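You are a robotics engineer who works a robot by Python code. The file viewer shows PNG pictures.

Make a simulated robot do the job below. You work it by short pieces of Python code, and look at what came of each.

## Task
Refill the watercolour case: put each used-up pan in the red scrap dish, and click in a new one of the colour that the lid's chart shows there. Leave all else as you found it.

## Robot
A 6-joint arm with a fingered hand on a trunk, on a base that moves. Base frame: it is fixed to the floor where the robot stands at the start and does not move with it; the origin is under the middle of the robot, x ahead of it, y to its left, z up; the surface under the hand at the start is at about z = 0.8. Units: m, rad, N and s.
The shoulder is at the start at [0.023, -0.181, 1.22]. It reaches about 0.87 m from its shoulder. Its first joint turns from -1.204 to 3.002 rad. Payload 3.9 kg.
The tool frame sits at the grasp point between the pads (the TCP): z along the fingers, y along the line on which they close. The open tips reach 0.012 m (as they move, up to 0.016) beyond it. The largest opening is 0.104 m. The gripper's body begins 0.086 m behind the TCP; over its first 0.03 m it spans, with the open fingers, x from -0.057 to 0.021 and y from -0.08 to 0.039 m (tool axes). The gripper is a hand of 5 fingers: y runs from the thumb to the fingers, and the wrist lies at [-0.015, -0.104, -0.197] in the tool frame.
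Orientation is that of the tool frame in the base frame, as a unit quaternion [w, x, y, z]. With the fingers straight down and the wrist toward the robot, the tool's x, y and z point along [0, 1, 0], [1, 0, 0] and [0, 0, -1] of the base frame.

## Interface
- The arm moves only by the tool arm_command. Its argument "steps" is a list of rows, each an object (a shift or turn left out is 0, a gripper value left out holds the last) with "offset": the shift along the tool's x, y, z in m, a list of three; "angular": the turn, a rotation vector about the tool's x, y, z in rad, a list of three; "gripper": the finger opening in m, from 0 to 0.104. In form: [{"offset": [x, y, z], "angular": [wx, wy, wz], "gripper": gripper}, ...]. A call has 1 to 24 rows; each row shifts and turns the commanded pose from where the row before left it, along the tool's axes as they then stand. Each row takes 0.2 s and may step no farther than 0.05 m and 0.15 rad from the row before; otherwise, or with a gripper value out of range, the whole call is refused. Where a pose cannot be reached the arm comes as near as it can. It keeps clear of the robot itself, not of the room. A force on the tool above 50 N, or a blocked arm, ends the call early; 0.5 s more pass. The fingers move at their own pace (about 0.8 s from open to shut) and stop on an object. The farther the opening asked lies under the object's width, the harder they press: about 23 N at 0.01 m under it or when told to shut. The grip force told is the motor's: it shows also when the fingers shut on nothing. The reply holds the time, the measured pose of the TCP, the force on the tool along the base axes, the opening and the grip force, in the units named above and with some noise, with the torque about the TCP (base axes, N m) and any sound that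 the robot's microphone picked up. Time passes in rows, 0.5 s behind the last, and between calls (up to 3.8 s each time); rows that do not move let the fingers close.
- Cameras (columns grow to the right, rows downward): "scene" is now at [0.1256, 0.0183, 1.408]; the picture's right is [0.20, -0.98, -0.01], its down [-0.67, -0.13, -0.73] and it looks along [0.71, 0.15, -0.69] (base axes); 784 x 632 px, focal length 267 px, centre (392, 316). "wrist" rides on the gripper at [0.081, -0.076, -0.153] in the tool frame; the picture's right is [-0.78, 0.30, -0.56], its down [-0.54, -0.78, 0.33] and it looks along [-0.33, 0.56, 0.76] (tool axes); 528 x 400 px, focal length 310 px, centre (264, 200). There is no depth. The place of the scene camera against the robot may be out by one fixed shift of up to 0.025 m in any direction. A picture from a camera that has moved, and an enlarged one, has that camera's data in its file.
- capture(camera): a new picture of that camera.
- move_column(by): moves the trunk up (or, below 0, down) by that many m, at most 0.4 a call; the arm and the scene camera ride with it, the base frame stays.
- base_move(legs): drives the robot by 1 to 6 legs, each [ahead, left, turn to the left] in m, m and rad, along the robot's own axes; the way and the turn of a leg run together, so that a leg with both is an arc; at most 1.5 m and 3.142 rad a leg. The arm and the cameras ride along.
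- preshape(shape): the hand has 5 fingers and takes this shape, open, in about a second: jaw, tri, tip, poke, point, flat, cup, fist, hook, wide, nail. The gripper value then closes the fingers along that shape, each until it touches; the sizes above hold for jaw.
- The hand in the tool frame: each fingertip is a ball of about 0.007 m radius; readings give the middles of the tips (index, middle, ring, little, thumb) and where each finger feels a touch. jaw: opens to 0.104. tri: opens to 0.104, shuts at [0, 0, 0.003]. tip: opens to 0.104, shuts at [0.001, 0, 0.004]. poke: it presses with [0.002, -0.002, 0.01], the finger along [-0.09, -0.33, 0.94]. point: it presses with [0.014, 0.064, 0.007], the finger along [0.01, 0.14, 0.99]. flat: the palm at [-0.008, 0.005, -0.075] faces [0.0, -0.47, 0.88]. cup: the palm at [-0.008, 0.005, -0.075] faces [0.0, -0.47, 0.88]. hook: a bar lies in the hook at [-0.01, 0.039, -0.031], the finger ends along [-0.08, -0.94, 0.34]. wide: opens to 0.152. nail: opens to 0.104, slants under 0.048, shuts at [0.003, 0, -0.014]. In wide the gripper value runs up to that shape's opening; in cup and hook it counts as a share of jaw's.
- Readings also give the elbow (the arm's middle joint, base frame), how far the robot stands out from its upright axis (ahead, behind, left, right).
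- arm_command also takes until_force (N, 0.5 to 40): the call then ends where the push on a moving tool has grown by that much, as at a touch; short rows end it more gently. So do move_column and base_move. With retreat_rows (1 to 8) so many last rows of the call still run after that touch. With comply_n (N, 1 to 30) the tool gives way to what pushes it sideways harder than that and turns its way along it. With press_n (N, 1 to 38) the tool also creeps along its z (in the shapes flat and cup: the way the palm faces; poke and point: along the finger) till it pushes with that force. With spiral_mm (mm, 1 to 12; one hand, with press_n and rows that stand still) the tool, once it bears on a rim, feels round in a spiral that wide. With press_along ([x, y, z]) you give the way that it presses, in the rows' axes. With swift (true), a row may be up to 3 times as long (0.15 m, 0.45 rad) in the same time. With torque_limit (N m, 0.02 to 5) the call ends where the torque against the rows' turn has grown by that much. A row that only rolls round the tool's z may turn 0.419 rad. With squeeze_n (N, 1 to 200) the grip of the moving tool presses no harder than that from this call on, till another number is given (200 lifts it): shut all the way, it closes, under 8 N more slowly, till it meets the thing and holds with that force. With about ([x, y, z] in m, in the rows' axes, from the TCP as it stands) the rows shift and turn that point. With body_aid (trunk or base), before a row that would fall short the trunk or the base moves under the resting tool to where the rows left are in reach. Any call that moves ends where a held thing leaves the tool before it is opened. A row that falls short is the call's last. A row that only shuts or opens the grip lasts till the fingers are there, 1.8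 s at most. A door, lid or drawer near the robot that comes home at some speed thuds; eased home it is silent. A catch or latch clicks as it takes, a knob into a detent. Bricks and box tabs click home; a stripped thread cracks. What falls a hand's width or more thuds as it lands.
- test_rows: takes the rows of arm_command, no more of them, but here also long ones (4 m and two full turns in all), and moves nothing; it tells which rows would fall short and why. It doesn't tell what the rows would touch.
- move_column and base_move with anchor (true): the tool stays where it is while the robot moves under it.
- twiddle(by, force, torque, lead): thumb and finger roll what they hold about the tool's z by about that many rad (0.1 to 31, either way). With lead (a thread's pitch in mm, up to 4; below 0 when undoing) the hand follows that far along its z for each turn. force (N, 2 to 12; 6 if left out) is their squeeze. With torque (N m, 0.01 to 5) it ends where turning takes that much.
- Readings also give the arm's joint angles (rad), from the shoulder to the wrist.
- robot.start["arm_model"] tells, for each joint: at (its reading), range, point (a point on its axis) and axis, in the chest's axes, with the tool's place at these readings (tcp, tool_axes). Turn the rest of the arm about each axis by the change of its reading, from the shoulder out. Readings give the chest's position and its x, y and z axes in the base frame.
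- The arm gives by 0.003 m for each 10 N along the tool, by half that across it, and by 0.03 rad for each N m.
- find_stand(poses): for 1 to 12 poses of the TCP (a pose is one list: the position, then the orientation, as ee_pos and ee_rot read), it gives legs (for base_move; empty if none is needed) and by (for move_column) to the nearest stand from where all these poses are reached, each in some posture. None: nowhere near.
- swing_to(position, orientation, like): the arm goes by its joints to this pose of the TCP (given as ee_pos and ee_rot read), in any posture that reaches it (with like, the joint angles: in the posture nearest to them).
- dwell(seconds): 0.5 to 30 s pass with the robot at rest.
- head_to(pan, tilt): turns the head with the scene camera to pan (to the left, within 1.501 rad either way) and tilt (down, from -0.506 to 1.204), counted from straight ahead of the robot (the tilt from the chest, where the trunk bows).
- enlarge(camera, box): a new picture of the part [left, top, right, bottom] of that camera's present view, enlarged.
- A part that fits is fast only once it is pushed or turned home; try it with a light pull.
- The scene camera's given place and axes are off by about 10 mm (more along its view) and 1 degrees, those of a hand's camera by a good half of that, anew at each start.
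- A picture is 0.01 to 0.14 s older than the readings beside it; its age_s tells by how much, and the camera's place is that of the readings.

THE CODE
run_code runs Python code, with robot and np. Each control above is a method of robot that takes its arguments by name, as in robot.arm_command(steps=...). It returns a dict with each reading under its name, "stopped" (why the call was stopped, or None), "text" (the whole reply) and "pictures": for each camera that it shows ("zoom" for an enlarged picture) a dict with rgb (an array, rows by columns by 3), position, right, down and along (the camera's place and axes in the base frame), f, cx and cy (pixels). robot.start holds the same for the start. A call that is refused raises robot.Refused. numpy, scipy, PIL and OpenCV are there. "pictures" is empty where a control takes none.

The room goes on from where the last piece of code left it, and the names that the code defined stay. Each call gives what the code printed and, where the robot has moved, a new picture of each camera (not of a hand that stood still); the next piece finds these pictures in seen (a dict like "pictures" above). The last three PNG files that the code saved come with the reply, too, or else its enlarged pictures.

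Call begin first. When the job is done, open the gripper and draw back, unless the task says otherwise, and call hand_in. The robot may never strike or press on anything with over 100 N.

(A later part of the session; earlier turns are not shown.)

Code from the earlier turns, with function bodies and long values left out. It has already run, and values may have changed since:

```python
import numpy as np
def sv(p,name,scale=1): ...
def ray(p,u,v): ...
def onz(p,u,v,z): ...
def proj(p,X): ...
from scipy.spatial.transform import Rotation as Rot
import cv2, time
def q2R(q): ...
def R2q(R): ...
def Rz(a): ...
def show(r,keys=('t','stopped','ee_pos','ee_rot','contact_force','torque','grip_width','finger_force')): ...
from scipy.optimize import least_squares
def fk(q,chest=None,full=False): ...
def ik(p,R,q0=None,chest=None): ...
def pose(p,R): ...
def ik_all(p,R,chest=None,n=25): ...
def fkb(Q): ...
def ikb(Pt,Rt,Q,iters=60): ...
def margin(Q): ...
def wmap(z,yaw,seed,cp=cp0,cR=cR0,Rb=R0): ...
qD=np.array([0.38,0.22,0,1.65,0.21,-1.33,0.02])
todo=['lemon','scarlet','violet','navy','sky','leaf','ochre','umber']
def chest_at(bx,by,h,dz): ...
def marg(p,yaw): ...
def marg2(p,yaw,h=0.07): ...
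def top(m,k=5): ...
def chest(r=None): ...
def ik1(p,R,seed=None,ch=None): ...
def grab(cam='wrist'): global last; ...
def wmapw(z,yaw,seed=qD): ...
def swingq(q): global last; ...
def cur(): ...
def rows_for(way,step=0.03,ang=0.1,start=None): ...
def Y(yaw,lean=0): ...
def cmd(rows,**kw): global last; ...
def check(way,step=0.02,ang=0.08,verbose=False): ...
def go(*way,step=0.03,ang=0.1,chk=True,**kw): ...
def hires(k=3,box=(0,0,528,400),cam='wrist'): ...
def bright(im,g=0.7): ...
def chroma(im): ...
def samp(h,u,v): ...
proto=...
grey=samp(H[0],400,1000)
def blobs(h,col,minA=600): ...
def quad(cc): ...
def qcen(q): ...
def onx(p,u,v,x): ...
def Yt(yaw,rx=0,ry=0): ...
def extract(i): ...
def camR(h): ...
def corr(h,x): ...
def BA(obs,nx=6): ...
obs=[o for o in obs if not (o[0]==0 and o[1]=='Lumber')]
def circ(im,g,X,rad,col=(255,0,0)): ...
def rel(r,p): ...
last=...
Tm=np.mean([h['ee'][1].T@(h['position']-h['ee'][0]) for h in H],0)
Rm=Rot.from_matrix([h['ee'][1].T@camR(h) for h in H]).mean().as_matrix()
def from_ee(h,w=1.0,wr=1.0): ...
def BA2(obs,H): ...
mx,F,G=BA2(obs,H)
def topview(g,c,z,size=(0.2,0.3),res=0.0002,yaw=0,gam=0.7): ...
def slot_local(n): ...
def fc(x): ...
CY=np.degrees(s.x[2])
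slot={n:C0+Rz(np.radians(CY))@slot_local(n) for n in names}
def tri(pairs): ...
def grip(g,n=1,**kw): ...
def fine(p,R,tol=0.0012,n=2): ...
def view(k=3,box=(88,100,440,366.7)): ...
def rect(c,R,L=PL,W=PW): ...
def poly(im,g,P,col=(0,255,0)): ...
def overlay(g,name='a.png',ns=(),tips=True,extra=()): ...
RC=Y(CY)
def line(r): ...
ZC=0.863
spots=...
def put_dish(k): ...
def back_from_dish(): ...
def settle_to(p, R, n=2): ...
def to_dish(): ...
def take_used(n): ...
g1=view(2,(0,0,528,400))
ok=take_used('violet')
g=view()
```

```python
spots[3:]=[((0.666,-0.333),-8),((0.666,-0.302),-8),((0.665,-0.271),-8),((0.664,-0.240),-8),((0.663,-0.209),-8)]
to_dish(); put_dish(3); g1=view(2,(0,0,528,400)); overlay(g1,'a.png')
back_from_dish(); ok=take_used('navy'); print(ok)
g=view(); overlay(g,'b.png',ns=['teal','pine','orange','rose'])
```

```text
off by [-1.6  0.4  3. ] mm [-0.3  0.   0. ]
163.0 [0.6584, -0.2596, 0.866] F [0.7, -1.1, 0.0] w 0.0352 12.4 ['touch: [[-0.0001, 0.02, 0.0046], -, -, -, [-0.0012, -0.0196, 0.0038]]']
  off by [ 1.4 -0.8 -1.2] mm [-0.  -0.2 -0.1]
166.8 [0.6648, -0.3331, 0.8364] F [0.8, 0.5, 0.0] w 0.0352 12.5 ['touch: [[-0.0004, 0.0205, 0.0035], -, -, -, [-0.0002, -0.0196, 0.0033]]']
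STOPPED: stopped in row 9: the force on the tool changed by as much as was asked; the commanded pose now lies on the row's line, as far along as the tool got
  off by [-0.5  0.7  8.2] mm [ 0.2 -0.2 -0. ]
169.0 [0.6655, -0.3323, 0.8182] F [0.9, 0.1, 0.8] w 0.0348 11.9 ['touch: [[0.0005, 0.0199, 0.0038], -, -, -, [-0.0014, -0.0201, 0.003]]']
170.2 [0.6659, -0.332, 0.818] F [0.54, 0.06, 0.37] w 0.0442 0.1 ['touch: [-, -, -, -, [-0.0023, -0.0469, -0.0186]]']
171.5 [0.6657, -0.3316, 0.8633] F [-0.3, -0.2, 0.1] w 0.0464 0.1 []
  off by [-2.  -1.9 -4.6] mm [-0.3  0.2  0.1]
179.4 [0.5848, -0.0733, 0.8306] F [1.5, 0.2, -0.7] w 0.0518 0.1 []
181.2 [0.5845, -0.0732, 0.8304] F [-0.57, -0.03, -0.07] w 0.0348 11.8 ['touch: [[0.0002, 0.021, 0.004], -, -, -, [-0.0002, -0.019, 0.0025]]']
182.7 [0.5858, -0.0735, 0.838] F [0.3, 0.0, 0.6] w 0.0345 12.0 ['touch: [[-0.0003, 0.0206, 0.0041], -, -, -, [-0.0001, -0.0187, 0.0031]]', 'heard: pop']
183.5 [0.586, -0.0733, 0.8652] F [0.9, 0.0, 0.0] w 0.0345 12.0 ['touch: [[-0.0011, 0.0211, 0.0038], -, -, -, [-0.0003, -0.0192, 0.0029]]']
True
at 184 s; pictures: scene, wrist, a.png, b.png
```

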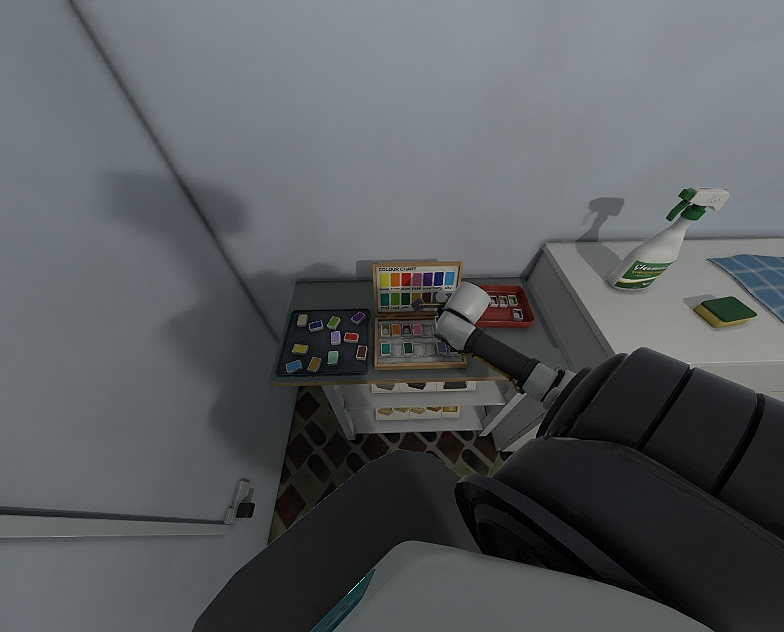

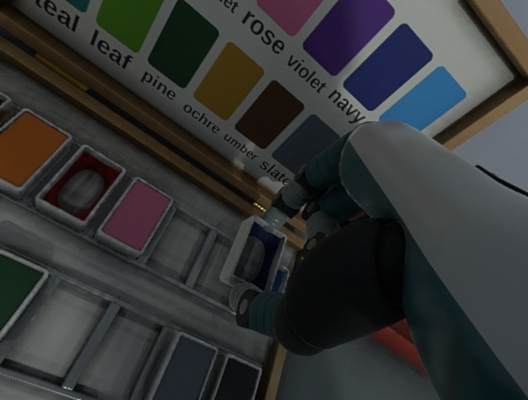

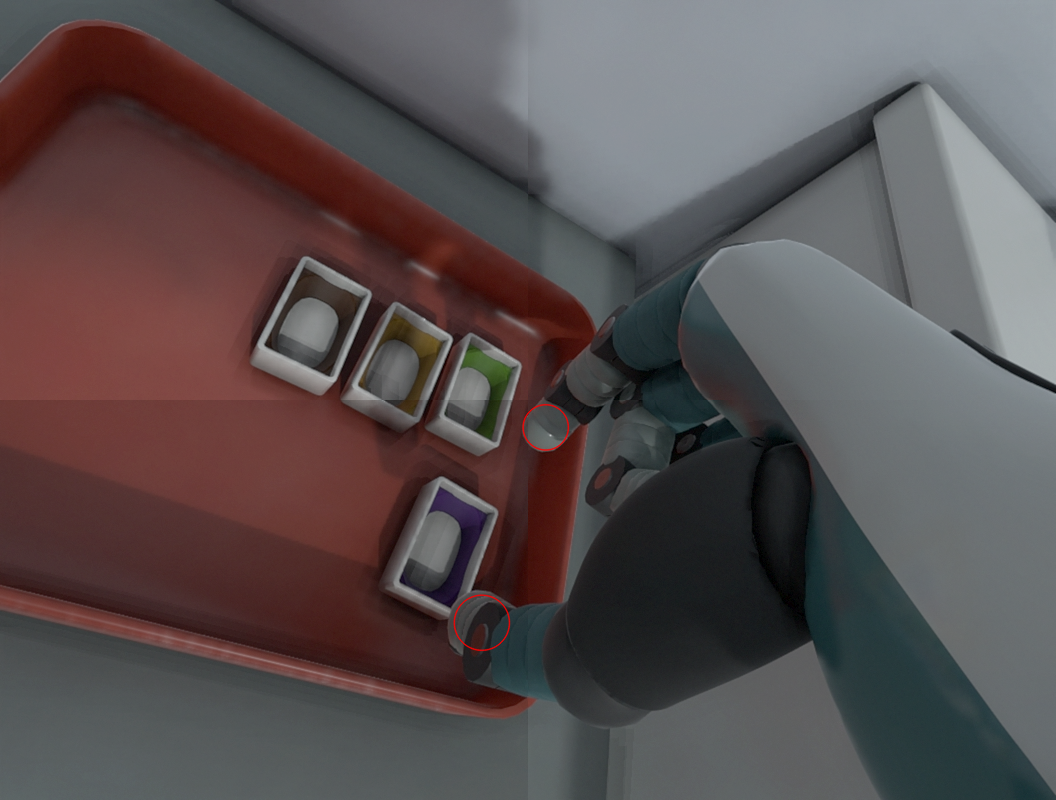

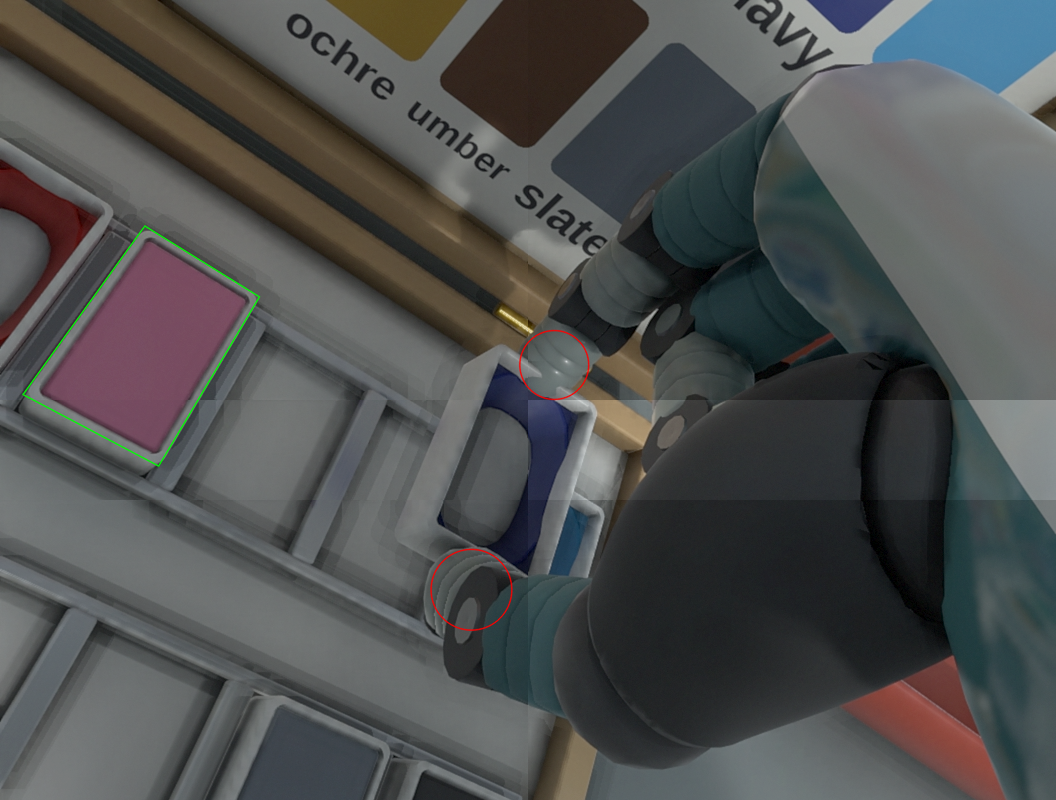

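```python
spots[4:]=[((0.668,-0.302),-8),((0.667,-0.271),-8),((0.668,-0.240),-8),((0.667,-0.209),-6)]
to_dish(); put_dish(4)
back_from_dish(); ok=take_used('sky'); print(ok)
if ok:
    to_dish(); put_dish(5); g1=view(2,(0,0,528,400)); overlay(g1,'a.png')
    back_from_dish(); ok=take_used('scarlet'); print(ok)
g=view(); overlay(g,'b.png',ns=['teal','pine','orange','rose'])
```

```text
off by [-1.7  1.2 -3.8] mm [ 0.2 -0.1 -0.2]
186.6 [0.6583, -0.2588, 0.8592] F [0.1, 0.4, 0.2] w 0.0345 11.3 ['touch: [[-0.0014, 0.0213, 0.0036], -, -, -, [0.0, -0.0186, 0.0031]]']
  off by [ 0.4 -1.1  2.2] mm [-0.1 -0.1  0.1]
189.9 [0.6685, -0.3017, 0.836] F [-0.5, 0.6, 0.0] w 0.0353 11.5 ['touch: [[0.0004, 0.0215, 0.004], -, -, -, [0.0017, -0.0186, 0.003]]']
STOPPED: stopped in row 9: the force on the tool changed by as much as was asked; the commanded pose now lies on the row's line, as far along as the tool got
  off by [-0.5 -0.2  7.4] mm [-0.1 -0.1  0.1]
192.2 [0.6675, -0.3022, 0.8174] F [-0.4, 0.2, 0.3] w 0.0353 12.0 ['touch: [[0.0, 0.0216, 0.0038], -, -, -, [0.0006, -0.0182, 0.0028]]']
193.7 [0.6674, -0.3021, 0.8171] F [-0.11, 0.07, 0.43] w 0.045 0.1 []
195.2 [0.6674, -0.301, 0.864] F [0.2, 0.8, -0.5] w 0.045 0.0 []
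  off by [2.3 0.4 1.9] mm [ 0.2  0.2 -0.4]
  off by [-1.9 -0.7 -0.6] mm [-0.1  0.1  0.5]
202.5 [0.5872, -0.1054, 0.8291] F [0.2, 0.3, 0.1] w 0.0509 0.1 []
204.1 [0.5872, -0.105, 0.83] F [0.33, -0.12, 0.57] w 0.034 12.0 ['touch: [[-0.0002, 0.0213, 0.0052], -, -, -, [-0.0001, -0.0203, 0.0036]]']
205.7 [0.587, -0.1049, 0.8371] F [-0.8, 0.7, 0.1] w 0.0335 12.4 ['touch: [[0.0009, 0.0198, 0.0039], -, -, -, [-0.0002, -0.0198, 0.003]]', 'heard: pop']
206.6 [0.5868, -0.1048, 0.8645] F [0.5, 0.2, -0.6] w 0.0335 11.8 ['touch: [[-0.0003, 0.02, 0.0043], -, -, -, [-0.0006, -0.0195, 0.0032]]']
True
  off by [ 2.5 -0.3 -1. ] mm [ 0.4 -0.3  0. ]
209.7 [0.6625, -0.2603, 0.862] F [0.2, -0.2, -0.1] w 0.0335 12.3 ['touch: [[-0.0001, 0.0196, 0.0047], -, -, -, [0.0007, -0.0202, 0.0022]]']
  off by [-0.7  1.1  1.7] mm [ 0.1 -0.1  0.1]
  off by [ 0.6 -0.8 -2.3] mm [-0.1 -0.1  0.1]
212.1 [0.6676, -0.2718, 0.8337] F [-0.3, 0.6, -0.3] w 0.0335 11.6 ['touch: [[-0.0003, 0.0191, 0.0037], -, -, -, [-0.0004, -0.0203, 0.0032]]']
STOPPED: stopped in row 8: the force on the tool changed by as much as was asked; the commanded pose now lies on the row's line, as far along as the tool got
  off by [-1.3 -0.9  6.7] mm [-0.1  0.3  0.1]
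214.1 [0.6657, -0.2719, 0.8167] F [-0.1, -1.3, 1.7] w 0.0337 12.6 ['touch: [[0.0005, 0.02, 0.0048], -, -, -, [0.0001, -0.0195, 0.0031]]']
215.3 [0.6656, -0.2718, 0.8165] F [-0.18, -0.16, 0.51] w 0.044 0.1 []
  off by [ 2.7  0.3 -0.4] mm [ 0.1 -0.2 -0. ]
216.6 [0.6683, -0.2715, 0.8626] F [0.5, -0.6, 0.2] w 0.0452 0.0 []
  off by [-2.4 -0.9 -0.9] mm [ 0.   0.3 -0.2]
  off by [-0.5  3.   3.4] mm [ 0.2 -0.3  0.2]
  off by [-0.6 -1.5 -2.2] mm [-0.5  0.3  0.1]
225.3 [0.5788, 0.0248, 0.8304] F [0.2, 0.6, -0.2] w 0.0503 0.1 []
227.0 [0.5788, 0.0253, 0.8303] F [0.01, 0.27, 0.05] w 0.0362 11.6 ['touch: [[0.0001, 0.0205, 0.0035], -, -, -, [-0.0002, -0.0207, 0.0027]]']
228.5 [0.5805, 0.0234, 0.8398] F [0.0, 0.2, -0.9] w 0.0354 12.4 ['touch: [[-0.0012, 0.02, 0.0044], -, -, -, [0.0001, -0.0198, 0.0031]]', 'heard: pop']
229.2 [0.5795, 0.0249, 0.8636] F [-0.1, 0.0, -0.3] w 0.0354 12.1 ['touch: [[-0.0016, 0.0206, 0.0044], -, -, -, [-0.0006, -0.0203, 0.0029]]']
True
at 229 s; pictures: scene, wrist, a.png, b.png
```

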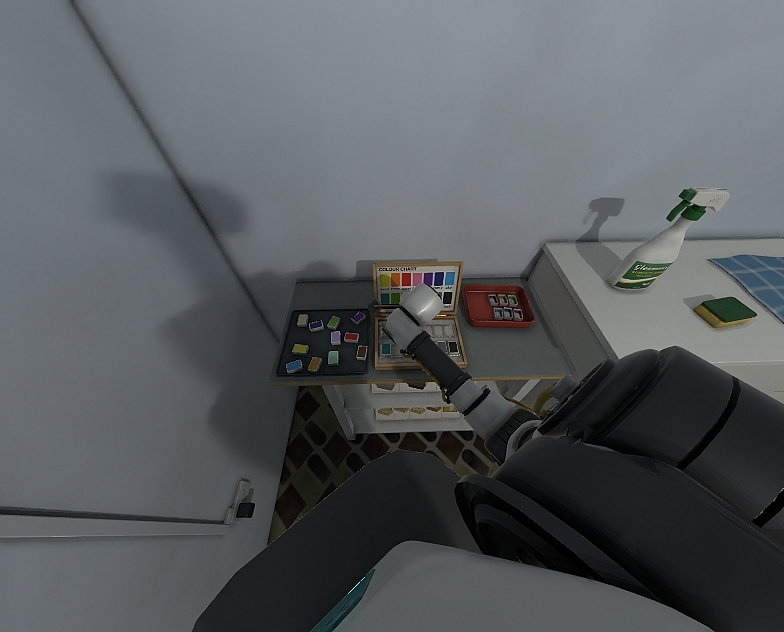

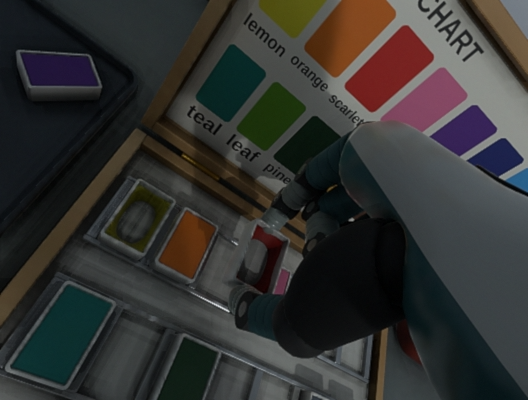

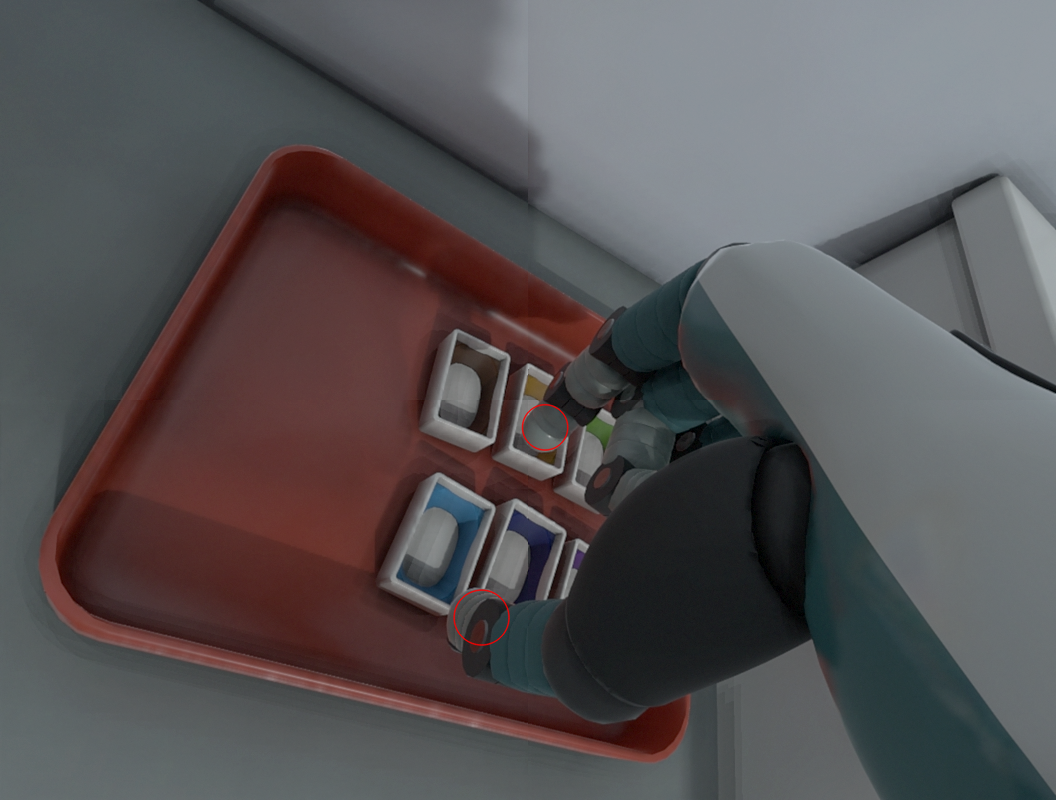

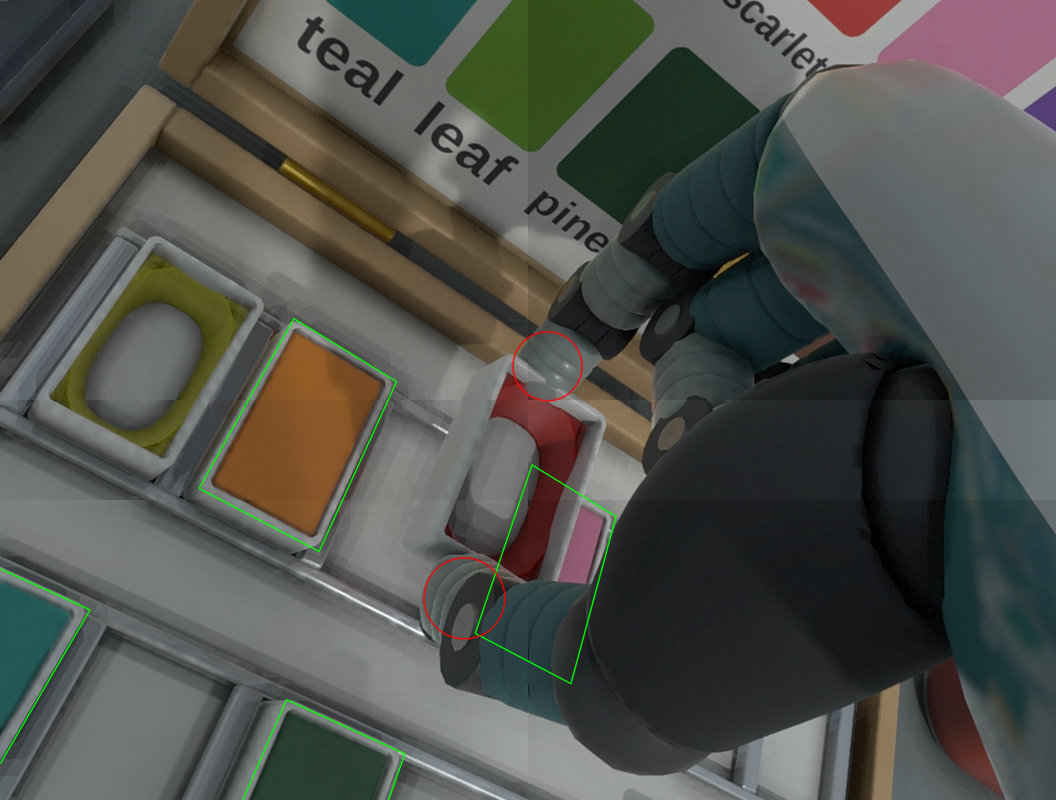

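```python
def to_dish():
    go(((0.56,-0.15,ZC),Y(-8)),((0.62,-0.215,ZC),Y(-12)),((0.65,-0.235,ZC),Y(-10)),step=0.025); line(last)
to_dish(); put_dish(6)
back_from_dish(); ok=take_used('lemon'); print(ok)
if ok:
    to_dish(); put_dish(7); g1=view(2,(0,0,528,400)); overlay(g1,'a.png')
    back_from_dish()
    go(((0.52,-0.03,0.92),RC))
g=view(3,(0,0,528,400)); overlay(g,'b.png',ns=['teal','pine','orange','rose','slate','black'])
```

```text
233.2 [0.6493, -0.2349, 0.864] F [-0.3, -0.2, -0.2] w 0.0364 12.1 ['touch: [[0.0, 0.0198, 0.0042], -, -, -, [0.0014, -0.0207, 0.003]]']
  off by [ 0.   1.3 -2.2] mm [ 0.1 -0.1  0.1]
  off by [ 0.8 -1.4  1.5] mm [ 0.1 -0.1  0.1]
235.3 [0.6688, -0.2414, 0.8375] F [0.4, 1.4, 0.2] w 0.0364 12.3 ['touch: [[-0.0009, 0.0209, 0.0047], -, -, -, [0.0009, -0.02, 0.0028]]']
STOPPED: stopped in row 9: the force on the tool changed by as much as was asked; the commanded pose now lies on the row's line, as far along as the tool got
  off by [ 0.7 -0.8  7. ] mm [ 0.1 -0.2  0.1]
237.7 [0.6687, -0.2408, 0.817] F [-0.2, -0.7, 1.1] w 0.036 12.0 ['touch: [[0.0005, 0.0191, 0.0043], -, -, -, [-0.0001, -0.0203, 0.0038]]']
239.2 [0.6686, -0.2407, 0.817] F [-0.21, 0.13, 0.23] w 0.0455 0.1 []
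240.6 [0.6673, -0.2416, 0.8634] F [0.1, -0.2, -1.0] w 0.0455 0.0 []
  off by [2.  1.8 0.5] mm [-0.1  0.1 -0.2]
249.2 [0.574, 0.0871, 0.8302] F [-0.3, -0.4, 0.5] w 0.051 0.1 []
250.9 [0.5739, 0.0875, 0.83] F [0.15, 0.18, 0.21] w 0.0359 11.7 ['touch: [[-0.0007, 0.0198, 0.0044], -, -, -, [0.0001, -0.0195, 0.0029]]']
252.4 [0.5749, 0.0898, 0.8374] F [-0.4, 0.1, -0.5] w 0.0364 11.9 ['touch: [[-0.0004, 0.0195, 0.0033], -, -, -, [0.0005, -0.02, 0.0033]]', 'heard: pop']
253.2 [0.5733, 0.0884, 0.862] F [0.4, -0.3, -0.4] w 0.0364 12.1 ['touch: [[-0.0001, 0.0201, 0.0042], -, -, -, [0.0004, -0.0198, 0.0032]]']
True
257.1 [0.6497, -0.2352, 0.8635] F [0.2, 0.0, 0.2] w 0.0358 12.0 ['touch: [[0.0011, 0.0201, 0.0031], -, -, -, [0.0, -0.0202, 0.0031]]']
259.6 [0.6666, -0.2097, 0.8374] F [-0.4, -0.5, -0.4] w 0.0358 11.4 ['touch: [[0.0018, 0.0197, 0.0043], -, -, -, [0.0002, -0.0195, 0.0027]]']
STOPPED: stopped in row 10: the force on the tool changed by as much as was asked; the commanded pose now lies on the row's line, as far along as the tool got
  off by [0.8 1.8 7.1] mm [-0.1 -0.2 -0. ]
262.1 [0.6678, -0.2072, 0.8171] F [-0.4, -0.1, 0.9] w 0.0355 12.3 ['touch: [[0.0016, 0.0199, 0.0043], -, -, -, [0.0004, -0.0203, 0.0025]]']
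263.6 [0.6677, -0.2069, 0.8168] F [0.01, -0.23, 0.34] w 0.0464 0.0 []
  off by [-0.5 -2.1 -0.5] mm [-0.2  0.3 -0. ]
265.1 [0.6672, -0.209, 0.8625] F [0.1, 0.4, -0.3] w 0.047 0.1 []
at 269 s; pictures: scene, wrist, a.png, b.png
```

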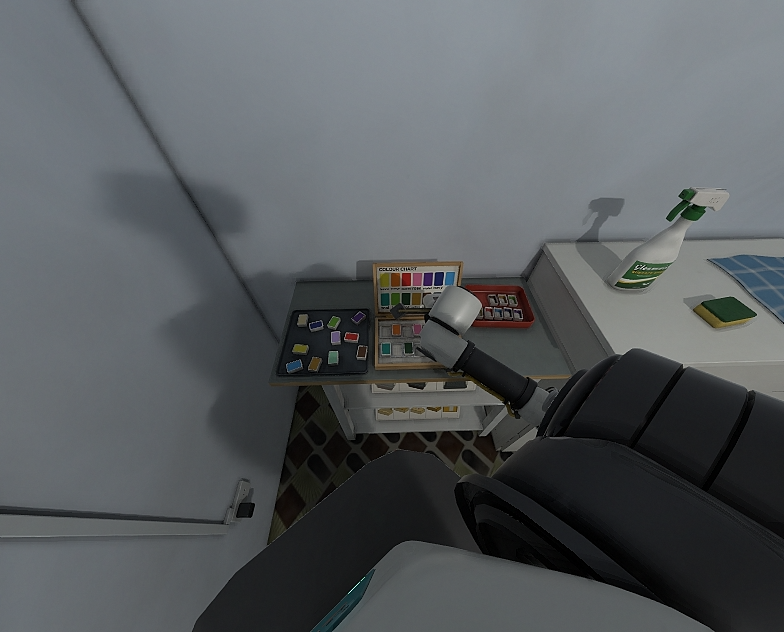

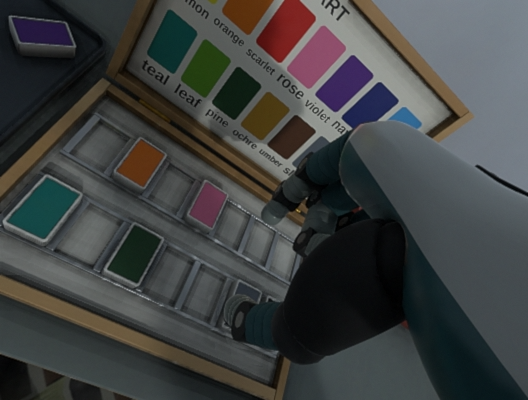

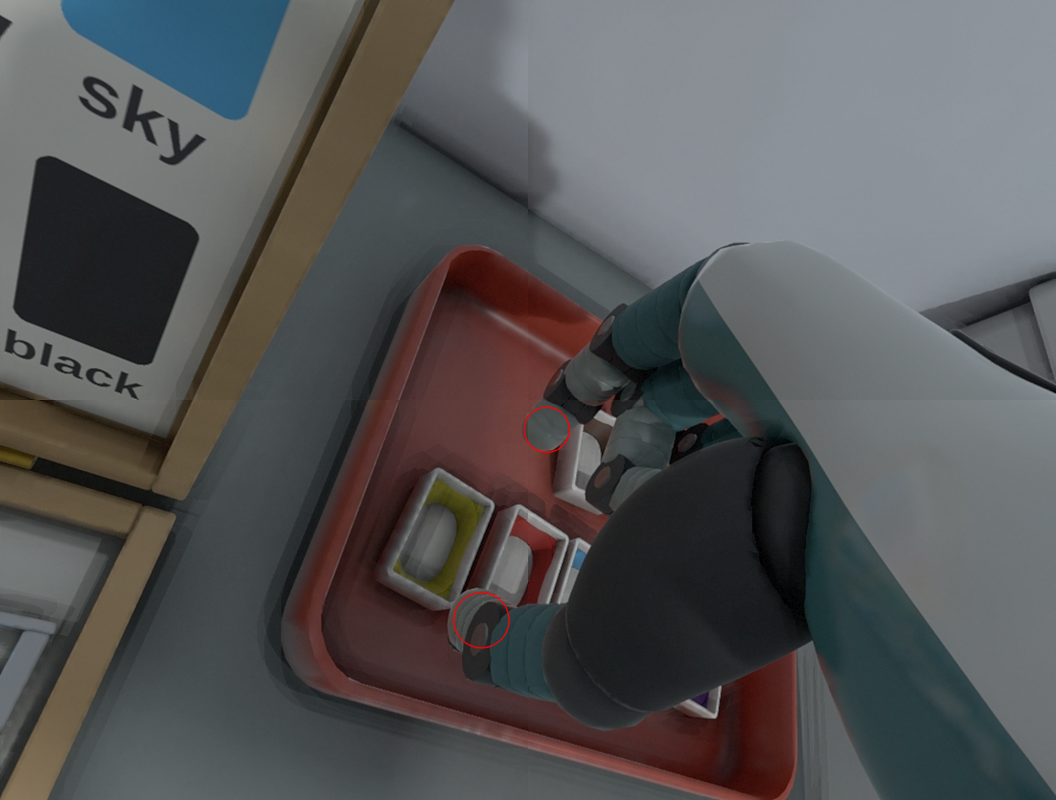

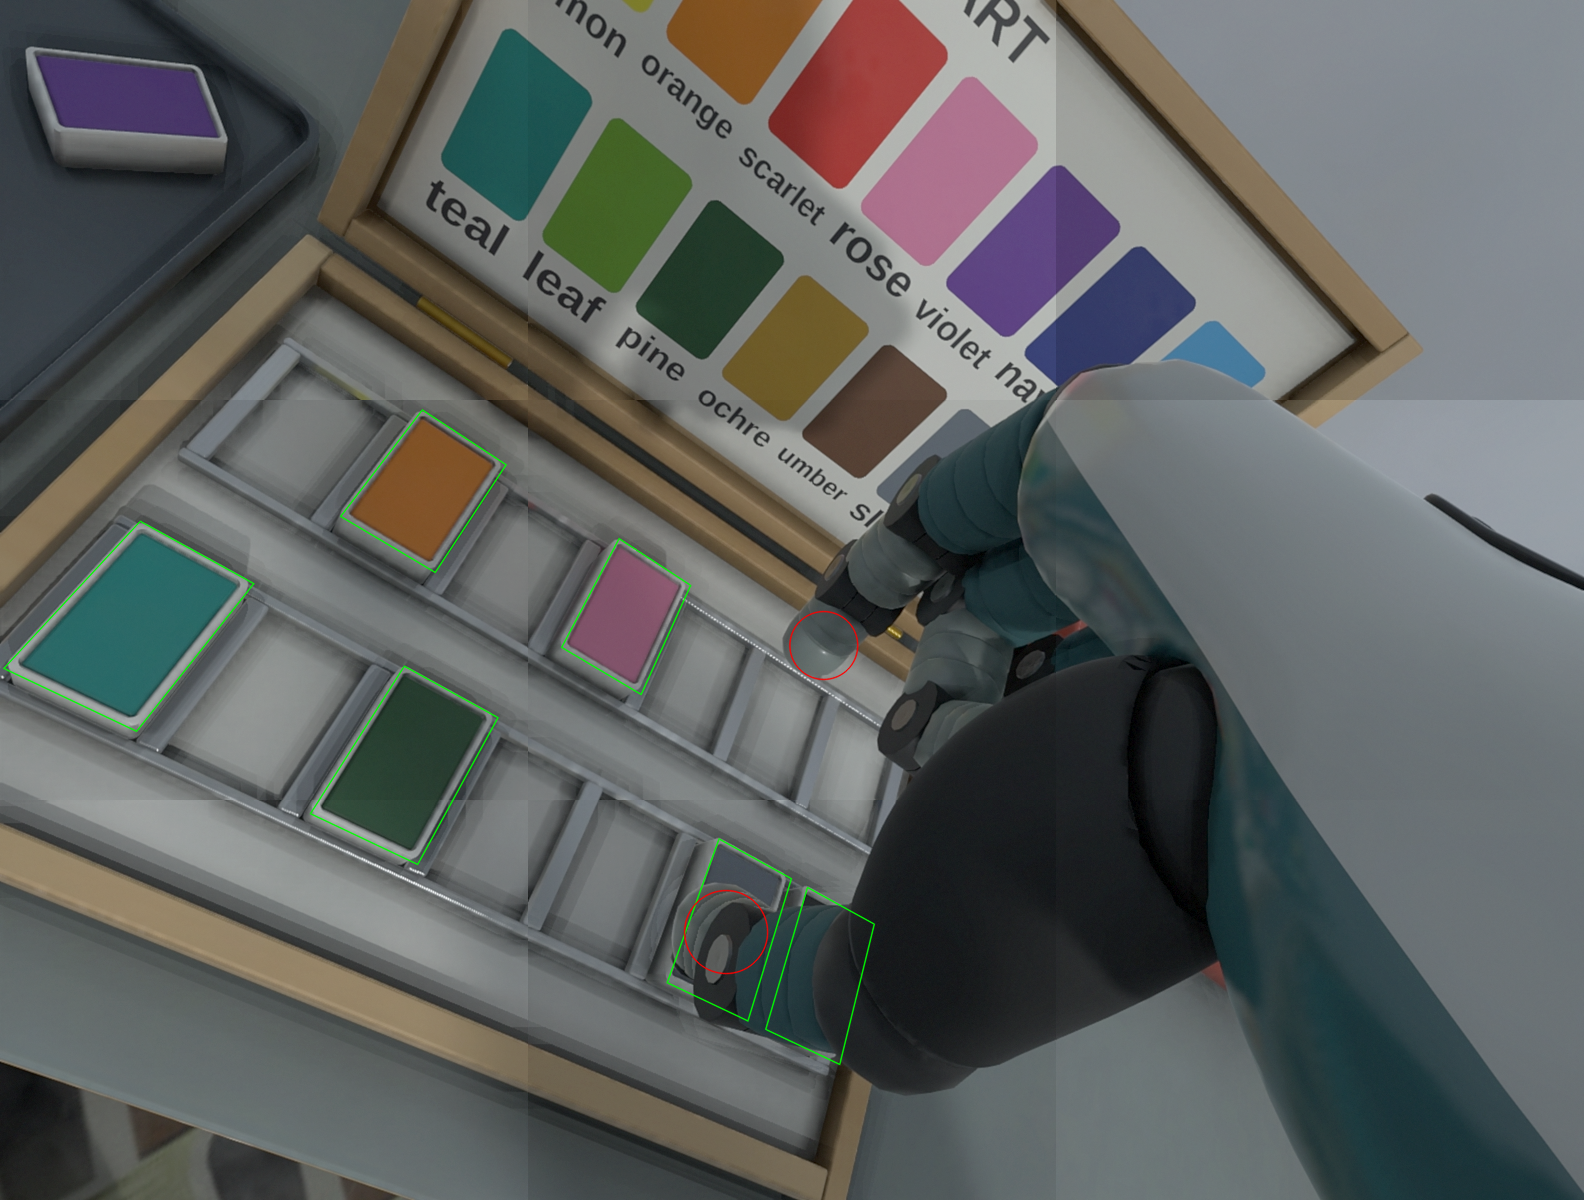

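```python
def quad_pose(g,q,z):
    W=np.array([onz(g,u,v,z) for u,v in q]); e1=(W[1]-W[0]+W[2]-W[3])/2; e2=(W[0]-W[3]+W[1]-W[2])/2
    L,Wd=(e1,e2) if np.linalg.norm(e1)>np.linalg.norm(e2) else (e2,e1)
    a1=np.arctan2(L[1],L[0]); a2=np.arctan2(Wd[1],Wd[0])+np.pi/2; a2=a1+((a2-a1+np.pi/2)%np.pi-np.pi/2)
    return W.mean(0),(np.degrees(0.7*a1+0.3*a2)+89)%180-89,np.linalg.norm(L),np.linalg.norm(Wd)
TP={}
for n in F:
    if n[0]=='L': continue
    a=np.array([quad_pose(G[i],q,F[n][2])[1:] for i,m,c,q in obs if m==n])
    print(n,F[n].round(4),'yaw',a[:,0].round(1),'L,W',(a[:,1:].mean(0)*1000).round(2))
    if n[0]=='T': TP[n[1:]]=(np.r_[F[n][:2],0.8182],float(np.median(a[:,0])))
def reach(p,yw):
    way=[((p[0],p[1],ZC),Y(yw)),((p[0],p[1],0.817),Y(yw))]
    rows=rows_for(way,0.05,0.15)
    if len(rows)>24: rows=rows_for(way,0.1,0.3)
    return robot.test_rows(steps=rows)['text'].splitlines()[0][:170]
for n in todo:
    p,yw=TP[n]
    for y in [yw,yw+180]:
        if y>175: continue
        q,e,P=ik1(p,Y(y),qD); print(n,round(y),round(e,3),q.round(2),reach(p,y))
```

```text
Corange [0.5765 0.056  0.8293] yaw [4.  4.1 4.3 4.1 3.9 4.3 4.  3.9 4.  3.9] L,W [35.72 21.99]
Cpine [0.513  0.0196 0.8291] yaw [4.  4.  4.1 4.2 4.  3.9] L,W [35.5  21.66]
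Crose [ 0.5809 -0.0078  0.8291] yaw [4.  4.1 3.9 4.1 3.8] L,W [35.9 22.1]
Cteal [0.5086 0.0833 0.8289] yaw [4.  4.  4.1 4.  4.1 4.  4.  4.1] L,W [35.84 21.96]
Tleaf [0.6071 0.253  0.8175] yaw [-16.5 -16.8 -16.6 -16.9 -16.9 -16.6] L,W [35.55 21.41]
Tlemon [0.5062 0.3332 0.8176] yaw [86.5 86.5] L,W [35.9  22.03]
Tlilac [0.5508 0.2374 0.8173] yaw [10.9 10.8 10.9 10.9 10.8] L,W [36.01 22.12]
Tmint [0.4811 0.2326 0.8174] yaw [6.9 6.8 7.2 7.1 7. ] L,W [36.19 22.29]
Tnavy [0.5928 0.3063 0.817 ] yaw [-69.9 -70.1 -69.7 -69.7 -69.9] L,W [35.42 20.94]
Tochre [0.4585 0.2801 0.8176] yaw [-9.3 -9.4 -9.2] L,W [35.95 21.72]
Tscarlet [0.5537 0.1902 0.8169] yaw [85.  84.9 85.  84.9 85.  85.  85.  85. ] L,W [35.77 21.76]
Tsky [0.4505 0.3357 0.8181] yaw [-64.9 -64.7] L,W [35.91 22.11]
Tumber [0.5027 0.1527 0.8168] yaw [-2.6 -2.7 -2.6 -2.7 -2.8 -2.6 -2.8] L,W [35.58 21.61]
Tviolet [0.6295 0.1781 0.8173] yaw [-37.3 -37.3 -37.1 -37.4 -37.4 -37.3 -37.3 -37.4 -37.4] L,W [35.61 21.5 ]
lemon 87 0.0 [ 0.54 -0.08  0.    1.04  0.41 -1.14 -0.88] every row is in reach
scarlet 85 0.0 [ 0.36  0.22  0.    1.3   0.7  -1.24 -0.91] every row is in reach
violet -37 0.0 [ 0.65 -0.04  0.    0.63 -0.71 -1.23  1.6 ] every row is in reach
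violet 143 0.08 [ 1.07  0.22  0.    0.13  0.62 -1.59 -2.21] would fall short: row 16, 17, 18 (row 16: the arm is stretched; short by 0.014 m and 0.14 rad; the last pose is in reach with the trunk moved by -0.15 m; with body_aid th
navy -70 0.087 [ 1.03 -0.2   0.    0.03 -0.59 -1.49  2.35] would fall short: row 8, 9, 10 (row 8: the arm is stretched; short by 0.012 m and 0.052 rad; the last pose is in reach with the trunk moved by -0.15 m; with body_aid the 
navy 110 0.037 [ 0.91  0.08  0.    0.45  0.68 -1.24 -1.47] would fall short: row 13, 14 (row 13: the arm is stretched; short by 0.011 m and 0.052 rad; the last pose is in reach with the trunk moved by -0.15 m; with body_aid the r
sky -65 0.029 [ 0.94 -0.4   0.    0.03 -0.72 -1.52  2.47] would fall short: row 3, 4, 5, 6, 7, 8 (row 3: the arm would meet the robot's body; short by 0.048 m and 0.157 rad; the last pose is in reach with the trunk moved by -0.0
sky 115 0.0 [ 0.57 -0.11  0.    1.01  0.53 -1.4  -1.31] every row is in reach
leaf -17 0.0 [ 0.65 -0.13  0.    0.63 -0.76 -1.06  1.36] every row is in reach
leaf 163 0.109 [ 1.14  0.09  0.    0.05  0.45 -1.64 -2.39] would fall short: row 16, 17, 18, 19, 20 (row 16: the arm is stretched; short by 0.011 m and 0.087 rad; no clear posture reaches the last pose from here; it does with the
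ochre -9 0.0 [ 0.26 -0.39  0.    1.15 -0.98 -1.14  1.19] would fall short: row 3, 4, 5, 6, 7 (row 3: the arm would meet the robot's body; short by 0.029 m and 0.017 rad; no clear posture reaches the last pose from here; it does
ochre 171 0.02 [ 0.82 -0.08  0.    0.57  0.45 -1.79 -2.2 ] would fall short: row 21 (row 21: the arm is stretched; short by 0.019 m and 0.0 rad; the last pose is in reach with the trunk moved by -0.1 m; with body_aid the robot lo
umber -3 0.0 [ 0.07 -0.14  0.    1.51 -0.61 -1.13  0.85] would fall short: row 3, 4, 5 (row 3: the arm would meet the robot's body; short by 0.025 m and 0.017 rad; another posture of the arm reaches the last pose; with body_aid
at 269 s; pictures: scene, wrist
```

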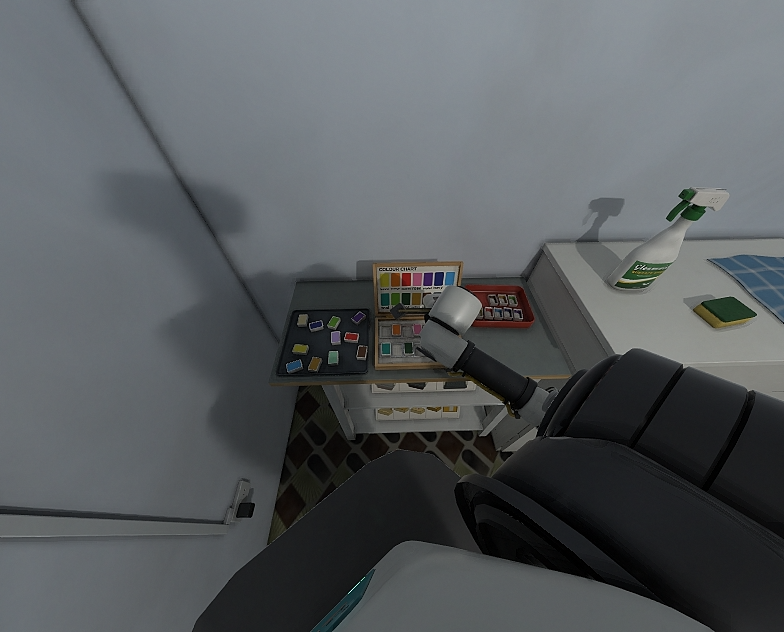

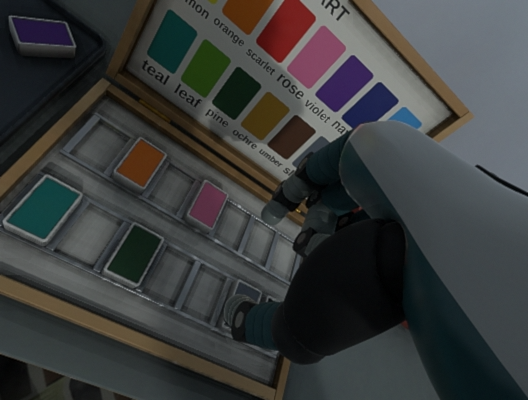

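```python
def chest_at2(bx,by,h,dz):
    f=(0.115-dz)/0.115
    return np.array([bx,by,0])+Rz(h)@np.array([-0.029+0.01*f,-0.003,1.221+dz]), Rz(h)@Rot.from_euler('y',0.002+0.046*f).as_matrix()
stands=[(bx,by,np.radians(h),dz) for bx in [-0.05,-0.02,0.01,0.04,0.07] for by in [0,0.05,0.1,0.14,0.18] for h in range(25,71,5) for dz in [0.0,0.04,0.08,0.115]]
CH=[chest_at2(*s) for s in stands]; CP=np.array([c[0] for c in CH]); CR=np.array([c[1] for c in CH])
def comf(p,R):
    Pt=np.einsum('nj,nji->ni',np.array(p)-CP,CR); Rt=CR.transpose(0,2,1)@R
    Q,e,P=ikb(Pt,Rt,np.tile(qD,(len(Pt),1)),40)
    m=np.min([margin(Q),Q[:,3]-0.5,np.abs(Q[:,5])-0.25,Q[:,1]+0.15,1.3-Q[:,1]],0)
    return np.where(e<1e-3,m,-1)
def comf2(p,R): return np.minimum(comf([p[0],p[1],0.817],R),comf([p[0],p[1],0.87],R))
Ms={n:comf2(slot[n],RC) for n in todo}
picks=dict(lemon=Y(86.5),scarlet=Y(85),violet=Yt(-37.3,0,20),navy=Y(110),sky=Y(115),leaf=Y(-16.7),ochre=Y(-9.3),umber=Y(-2.7))
print(picks['violet'][:,2])
Mt={n:comf2(TP[n][0],picks[n]) for n in todo}
Mt['navyN']=comf2(TP['navy'][0],Y(20)); Mt['ochreN']=comf2(TP['ochre'][0],Y(81)); Mt['violetM']=comf2(TP['violet'][0],Yt(-37.3,0,-20))
def st(i): return stands[i][:2]+(round(np.degrees(stands[i][2])),stands[i][3])
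for n in Mt:
    m=np.minimum(Mt[n],Ms[n.rstrip('NM')]); print(n,[(st(i),round(float(m[i]),2)) for i in np.argsort(-m)[:3]])
B=np.array([np.minimum(Mt[n],Ms[n]) for n in todo]); sc=np.clip(B,-0.1,0.2).sum(0)+0.05*B.clip(0).mean(0)
for i in np.argsort(-sc)[:8]: print(st(i),{n:(round(float(Mt[n][i]),2),round(float(Ms[n.rstrip('NM')][i]),2)) for n in Mt})
```

```text
[ 0.20726024  0.27206795 -0.93969262]
lemon [((-0.05, 0, 65, 0.115), 0.52), ((-0.05, 0.05, 60, 0.115), 0.51), ((-0.05, 0.1, 55, 0.115), 0.5)]
scarlet [((-0.05, 0, 55, 0.115), 0.63), ((-0.05, 0.05, 50, 0.115), 0.62), ((-0.02, 0.05, 50, 0.115), 0.61)]
violet [((-0.05, 0, 55, 0.115), 0.37), ((-0.05, 0.05, 50, 0.115), 0.36), ((-0.05, 0.1, 45, 0.115), 0.35)]
navy [((0.07, 0, 50, 0.115), 0.27), ((0.04, 0.1, 40, 0.115), 0.27), ((0.07, 0.05, 45, 0.115), 0.26)]
sky [((-0.05, 0.18, 35, 0.115), 0.22), ((-0.05, 0.14, 40, 0.115), 0.19), ((-0.05, 0.05, 45, 0.115), 0.19)]
leaf [((-0.05, 0.05, 60, 0.115), 0.39), ((-0.02, 0, 65, 0.115), 0.39), ((0.01, 0, 70, 0.115), 0.37)]
ochre [((-0.05, 0, 60, 0.115), 0.09), ((-0.05, 0.05, 55, 0.115), 0.06), ((0.01, 0, 65, 0.115), 0.04)]
umber [((-0.05, 0.18, 35, 0.115), 0.29), ((-0.05, 0, 55, 0.115), 0.28), ((-0.05, 0.05, 50, 0.115), 0.28)]
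navyN [((-0.05, 0.1, 45, 0.115), 0.22), ((-0.05, 0.05, 50, 0.115), 0.21), ((-0.05, 0.14, 40, 0.115), 0.19)]
ochreN [((-0.02, 0, 60, 0.115), 0.38), ((-0.05, 0, 55, 0.08), 0.34), ((-0.05, 0, 55, 0.115), 0.33)]
violetM [((0.04, 0.1, 45, 0.115), 0.19), ((0.07, 0, 60, 0.115), 0.17), ((0.07, 0.05, 50, 0.115), 0.17)]
(-0.05, 0.14, 40, 0.115) {'lemon': (0.27, 0.55), 'scarlet': (0.59, 0.62), 'violet': (0.33, 0.41), 'navy': (-1.0, 0.3), 'sky': (0.24, 0.19), 'leaf': (0.19, 0.61), 'ochre': (-0.08, 0.44), 'umber': (0.29, 0.27), 'navyN': (0.19, 0.3), 'ochreN': (0.32, 0.44), 'violetM': (-1.0, 0.41)}
(-0.05, 0.18, 35, 0.115) {'lemon': (0.25, 0.54), 'scarlet': (0.57, 0.64), 'violet': (0.31, 0.45), 'navy': (-1.0, 0.36), 'sky': (0.22, 0.28), 'leaf': (0.17, 0.62), 'ochre': (-0.1, 0.45), 'umber': (0.29, 0.31), 'navyN': (0.17, 0.36), 'ochreN': (0.31, 0.45), 'violetM': (-1.0, 0.45)}
(-0.05, 0.1, 45, 0.115) {'lemon': (0.3, 0.56), 'scarlet': (0.62, 0.6), 'violet': (0.35, 0.36), 'navy': (-1.0, 0.23), 'sky': (0.27, 0.08), 'leaf': (0.22, 0.61), 'ochre': (-0.05, 0.43), 'umber': (0.29, 0.23), 'navyN': (0.22, 0.23), 'ochreN': (0.33, 0.43), 'violetM': (-1.0, 0.36)}
(-0.02, 0.18, 35, 0.115) {'lemon': (0.22, 0.53), 'scarlet': (0.57, 0.63), 'violet': (0.29, 0.4), 'navy': (-1.0, 0.29), 'sky': (0.19, 0.19), 'leaf': (0.13, 0.57), 'ochre': (-0.17, 0.42), 'umber': (0.25, 0.24), 'navyN': (0.13, 0.29), 'ochreN': (0.27, 0.42), 'violetM': (-0.43, 0.4)}
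(0.01, 0.18, 35, 0.115) {'lemon': (0.19, 0.51), 'scarlet': (0.57, 0.61), 'violet': (0.26, 0.34), 'navy': (0.14, 0.2), 'sky': (0.15, 0.05), 'leaf': (0.09, 0.49), 'ochre': (-0.25, 0.39), 'umber': (0.2, 0.13), 'navyN': (0.09, 0.2), 'ochreN': (0.23, 0.39), 'violetM': (0.09, 0.34)}
(-0.05, 0.1, 40, 0.115) {'lemon': (0.21, 0.45), 'scarlet': (0.51, 0.61), 'violet': (0.27, 0.55), 'navy': (-1.0, 0.44), 'sky': (0.18, 0.33), 'leaf': (0.09, 0.49), 'ochre': (-0.13, 0.63), 'umber': (0.2, 0.48), 'navyN': (0.14, 0.44), 'ochreN': (0.23, 0.63), 'violetM': (-1.0, 0.55)}
(-0.05, 0.14, 35, 0.08) {'lemon': (0.19, 0.48), 'scarlet': (0.51, 0.66), 'violet': (0.25, 0.47), 'navy': (-1.0, 0.35), 'sky': (0.15, 0.23), 'leaf': (0.1, 0.55), 'ochre': (-0.19, 0.5), 'umber': (0.2, 0.31), 'navyN': (0.1, 0.35), 'ochreN': (0.22, 0.5), 'violetM': (-1.0, 0.47)}
(-0.05, 0.14, 35, 0.115) {'lemon': (0.18, 0.44), 'scarlet': (0.48, 0.6), 'violet': (0.25, 0.58), 'navy': (-1.0, 0.48), 'sky': (0.15, 0.39), 'leaf': (0.11, 0.5), 'ochre': (-0.16, 0.63), 'umber': (0.19, 0.49), 'navyN': (0.11, 0.48), 'ochreN': (0.22, 0.63), 'violetM': (-1.0, 0.58)}
at 269 s; pictures: none, as the robot has not moved
```

```python
from scipy.ndimage import map_coordinates
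def projN(g,X):
    d=np.asarray(X)-g['position']; w=d@g['along']; return np.c_[g['cx']+g['f']*(d@g['right'])/w,g['cy']+g['f']*(d@g['down'])/w]
EDG=[(np.array([1,0,0.]),np.array([0,1,0.]),0),(np.array([-1,0,0.]),np.array([0,1,0.]),0),(np.array([0,1,0.]),np.array([1,0,0.]),1),(np.array([0,-1,0.]),np.array([1,0,0.]),1)]
PM=np.array([0.0181,0.0111,0.0003,0.0008])   # paint half length, half width, gap to the wall, recess
def edge_pts(g,c,R,ei,ts,pm=None):
    pm=PM if pm is None else pm
    n,t,k=EDG[ei]; v=R.T@(g['position']-c); tt=((v@n)-pm[k])/v[2]
    a=min(pm[k],pm[k]+pm[2]-pm[3]*tt)
    return c+(n*a+np.outer(ts,t)*pm[1-k])@R.T
def find_edges(g,c,R,col,srch=0.002):
    im=g['rgb'].astype(np.float32); out=[]; Hh,Ww=im.shape[:2]
    u=proto[col]-grey; u=u-u.mean(); u/=np.linalg.norm(u); L=np.linalg.norm(proto[col]-grey)
    for ei in range(4):
        n,t,k=EDG[ei]; ts=np.linspace(-0.8,0.8,17 if k==0 else 27); X=edge_pts(g,c,R,ei,ts)
        ss=np.linspace(-srch-0.0008,srch+0.0006,61); pts=[]
        for x,tv in zip(X,ts):
            P=projN(g,x+np.outer(ss,R@n))
            if P.min()<1 or P[:,0].max()>Ww-2 or P[:,1].max()>Hh-2: continue
            rgb=np.stack([map_coordinates(im[...,j],[P[:,1],P[:,0]],order=1) for j in range(3)],1)
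            ins=np.median(rgb[:7],0); ch=(ins+2)/(ins+2).sum()
            if np.linalg.norm(ch-proto[col])>0.02+0.25*L: continue
            cf=(rgb-rgb.sum(1,keepdims=True)*grey)@u; cf=cf/np.median(cf[:7])
            j=np.argmax(cf<0.5)
            if j<8 or j>56: continue
            ref=np.median(cf[max(0,j-12):j-4]); j=np.argmax(cf<0.5*ref)
            if j<5 or j>56 or cf[j+4]>0.4*ref: continue
            fr=(cf[j-1]-0.5*ref)/(cf[j-1]-cf[j]); pts.append((ei,tv,*(P[j-1]+fr*(P[j]-P[j-1]))))
        if len(pts)>=4: out+=pts
    return np.array(out).reshape(-1,4)
def edge_res(g,c,R,E,pm=None):
    res=[]
    for ei in range(4):
        e=E[E[:,0]==ei]
        if not len(e): continue
        a,b=projN(g,edge_pts(g,c,R,ei,np.array([-1,1.]),pm)); t=(b-a)/np.linalg.norm(b-a)
        res.append((e[:,2:]-a)@np.array([-t[1],t[0]]))
    return np.concatenate(res) if res else np.zeros(0)
RCz=Rz(np.radians(CY)); ZP=0.829
def pc(n): return np.r_[slot[n][:2],ZP]
data=[(i,n,find_edges(G[i],pc(n),RCz,n)) for i in range(len(G)) for n in ['orange','rose','teal','pine']]
data=[d for d in data if len(d[2])>60]; print(len(data))
def f(x): 
    return np.concatenate([edge_res(G[i],pc(n)+np.r_[x[4+2*['orange','rose','teal','pine'].index(n):][:2],x[12]],RCz,E,x[:4]) for i,n,E in data])
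s=least_squares(f,np.r_[PM,np.zeros(9)],loss='soft_l1',f_scale=0.4,x_scale=0.001)
print((s.x*1000).round(2),np.median(np.abs(s.fun)),np.std(s.fun))
```

```text
33
[18.06 11.09  0.02  0.2   0.02 -0.14  0.03 -0.05  0.1  -0.21  0.13 -0.11
 -0.2 ] 0.16347050218638406 0.3664540053289294
at 269 s; pictures: none, as the robot has not moved
```

```python
PM=np.array([0.01806,0.01109,0.00002,0.0002]); ZP=0.8288; ZT=0.8170
TcamR=Rm@Rot.from_rotvec(mx[:3]).as_matrix(); Tcamp=Tm+Rm@mx[3:6]
def tool_of(g):
    R=camR(g)@TcamR.T; return g['position']-R@Tcamp,R
def fit_pan(g,c,R,col,sig_z=0.0005,sig_t=0.01,srch=0.004):
    c0,R0_=np.array(c,float),R.copy(); x=np.zeros(6)
    for sr in [srch,0.0015,0.001]:
        c,R=c0+x[:3],Rot.from_rotvec(x[3:]).as_matrix()@R0_
        E=find_edges(g,c,R,col,sr)
        if len(E)<20: return None
        f=lambda x: np.r_[edge_res(g,c0+x[:3],Rot.from_rotvec(x[3:]).as_matrix()@R0_,E)/1.0,x[:2]/0.01,x[2]/sig_z,x[3:5]/sig_t,x[5]/0.2]
        s=least_squares(f,x,loss='soft_l1',f_scale=1.0,x_scale=0.001); x=s.x
    c,R=c0+x[:3],Rot.from_rotvec(x[3:]).as_matrix()@R0_
    return c,R,E,float(np.std(s.fun[:-6]))
def yaw_of(R): return np.degrees(np.arctan2(R[1,0],R[0,0]))
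def dots(im,E,col=(255,255,0)):
    for e in E: cv2.circle(im,(int(round(e[2])),int(round(e[3]))),1,col,-1)
def move_world(dp,dR=None,n=1,still=1,**kw):
    Re=cur()[1]; rv=np.zeros(3) if dR is None else Re.T@Rot.from_matrix(dR).as_rotvec()
    return cmd([{'offset':list(map(float,Re.T@np.array(dp)/n)),'angular':list(map(float,rv/n))}]*n+[{}]*still,**kw)
def hover_new(n,Rt,open_=0.050,shift=(0,0),via=()):
    p,yw=TP[n]; grip(open_)
    go(*via,((p[0],p[1],ZC),Rt)); go(((p[0],p[1],0.836),Rt),step=0.012)
    for it in range(3):
        g=view(3,(110,150,286,416)if False else (100,133.3,276,400)); 
        ft=fit_pan(g,np.r_[p[:2],ZT],Rz(np.radians(yw)),n)
        pt,Rtool=tool_of(g)
        if ft is None: print('no fit'); break
        c,R,E,sd=ft
        want=Rz(np.radians(yaw_of(R)-yw))@Rt
        tgt=np.r_[c[:2],c[2]+0.019]+want@np.array([shift[0],shift[1],0])
        dp=tgt-pt; dR=want@Rtool.T
        print(n,'pan',c.round(4),round(yaw_of(R),1),len(E),round(sd,2),'corr',(dp*1000).round(1),np.degrees(Rot.from_matrix(dR).as_rotvec()).round(1))
        if np.linalg.norm(dp)<0.0006 and np.linalg.norm(Rot.from_matrix(dR).as_rotvec())<0.008: break
        move_world(dp,dR)
    return ft
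ft=hover_new('lemon',Y(86.5),via=[((0.53,0.1,0.89),Y(40))])
g=view(); overlay(g,'a.png',extra=[rect(ft[0]+[0,0,0.001],ft[1])]); line(last)
```

```text
off by [-2.4 -0.  -2.6] mm [-0.2  0.6  0.1]
no fit
Traceback (most recent call last):
  File "code43", line 39, in <module>
    g=view(); overlay(g,'a.png',extra=[rect(ft[0]+[0,0,0.001],ft[1])]); line(last)
                                            ~~^^^
TypeError: 'NoneType' object is not subscriptable
at 275 s; pictures: scene, wrist, 499_zoom.png, 500_zoom.png, 501_zoom.png
```

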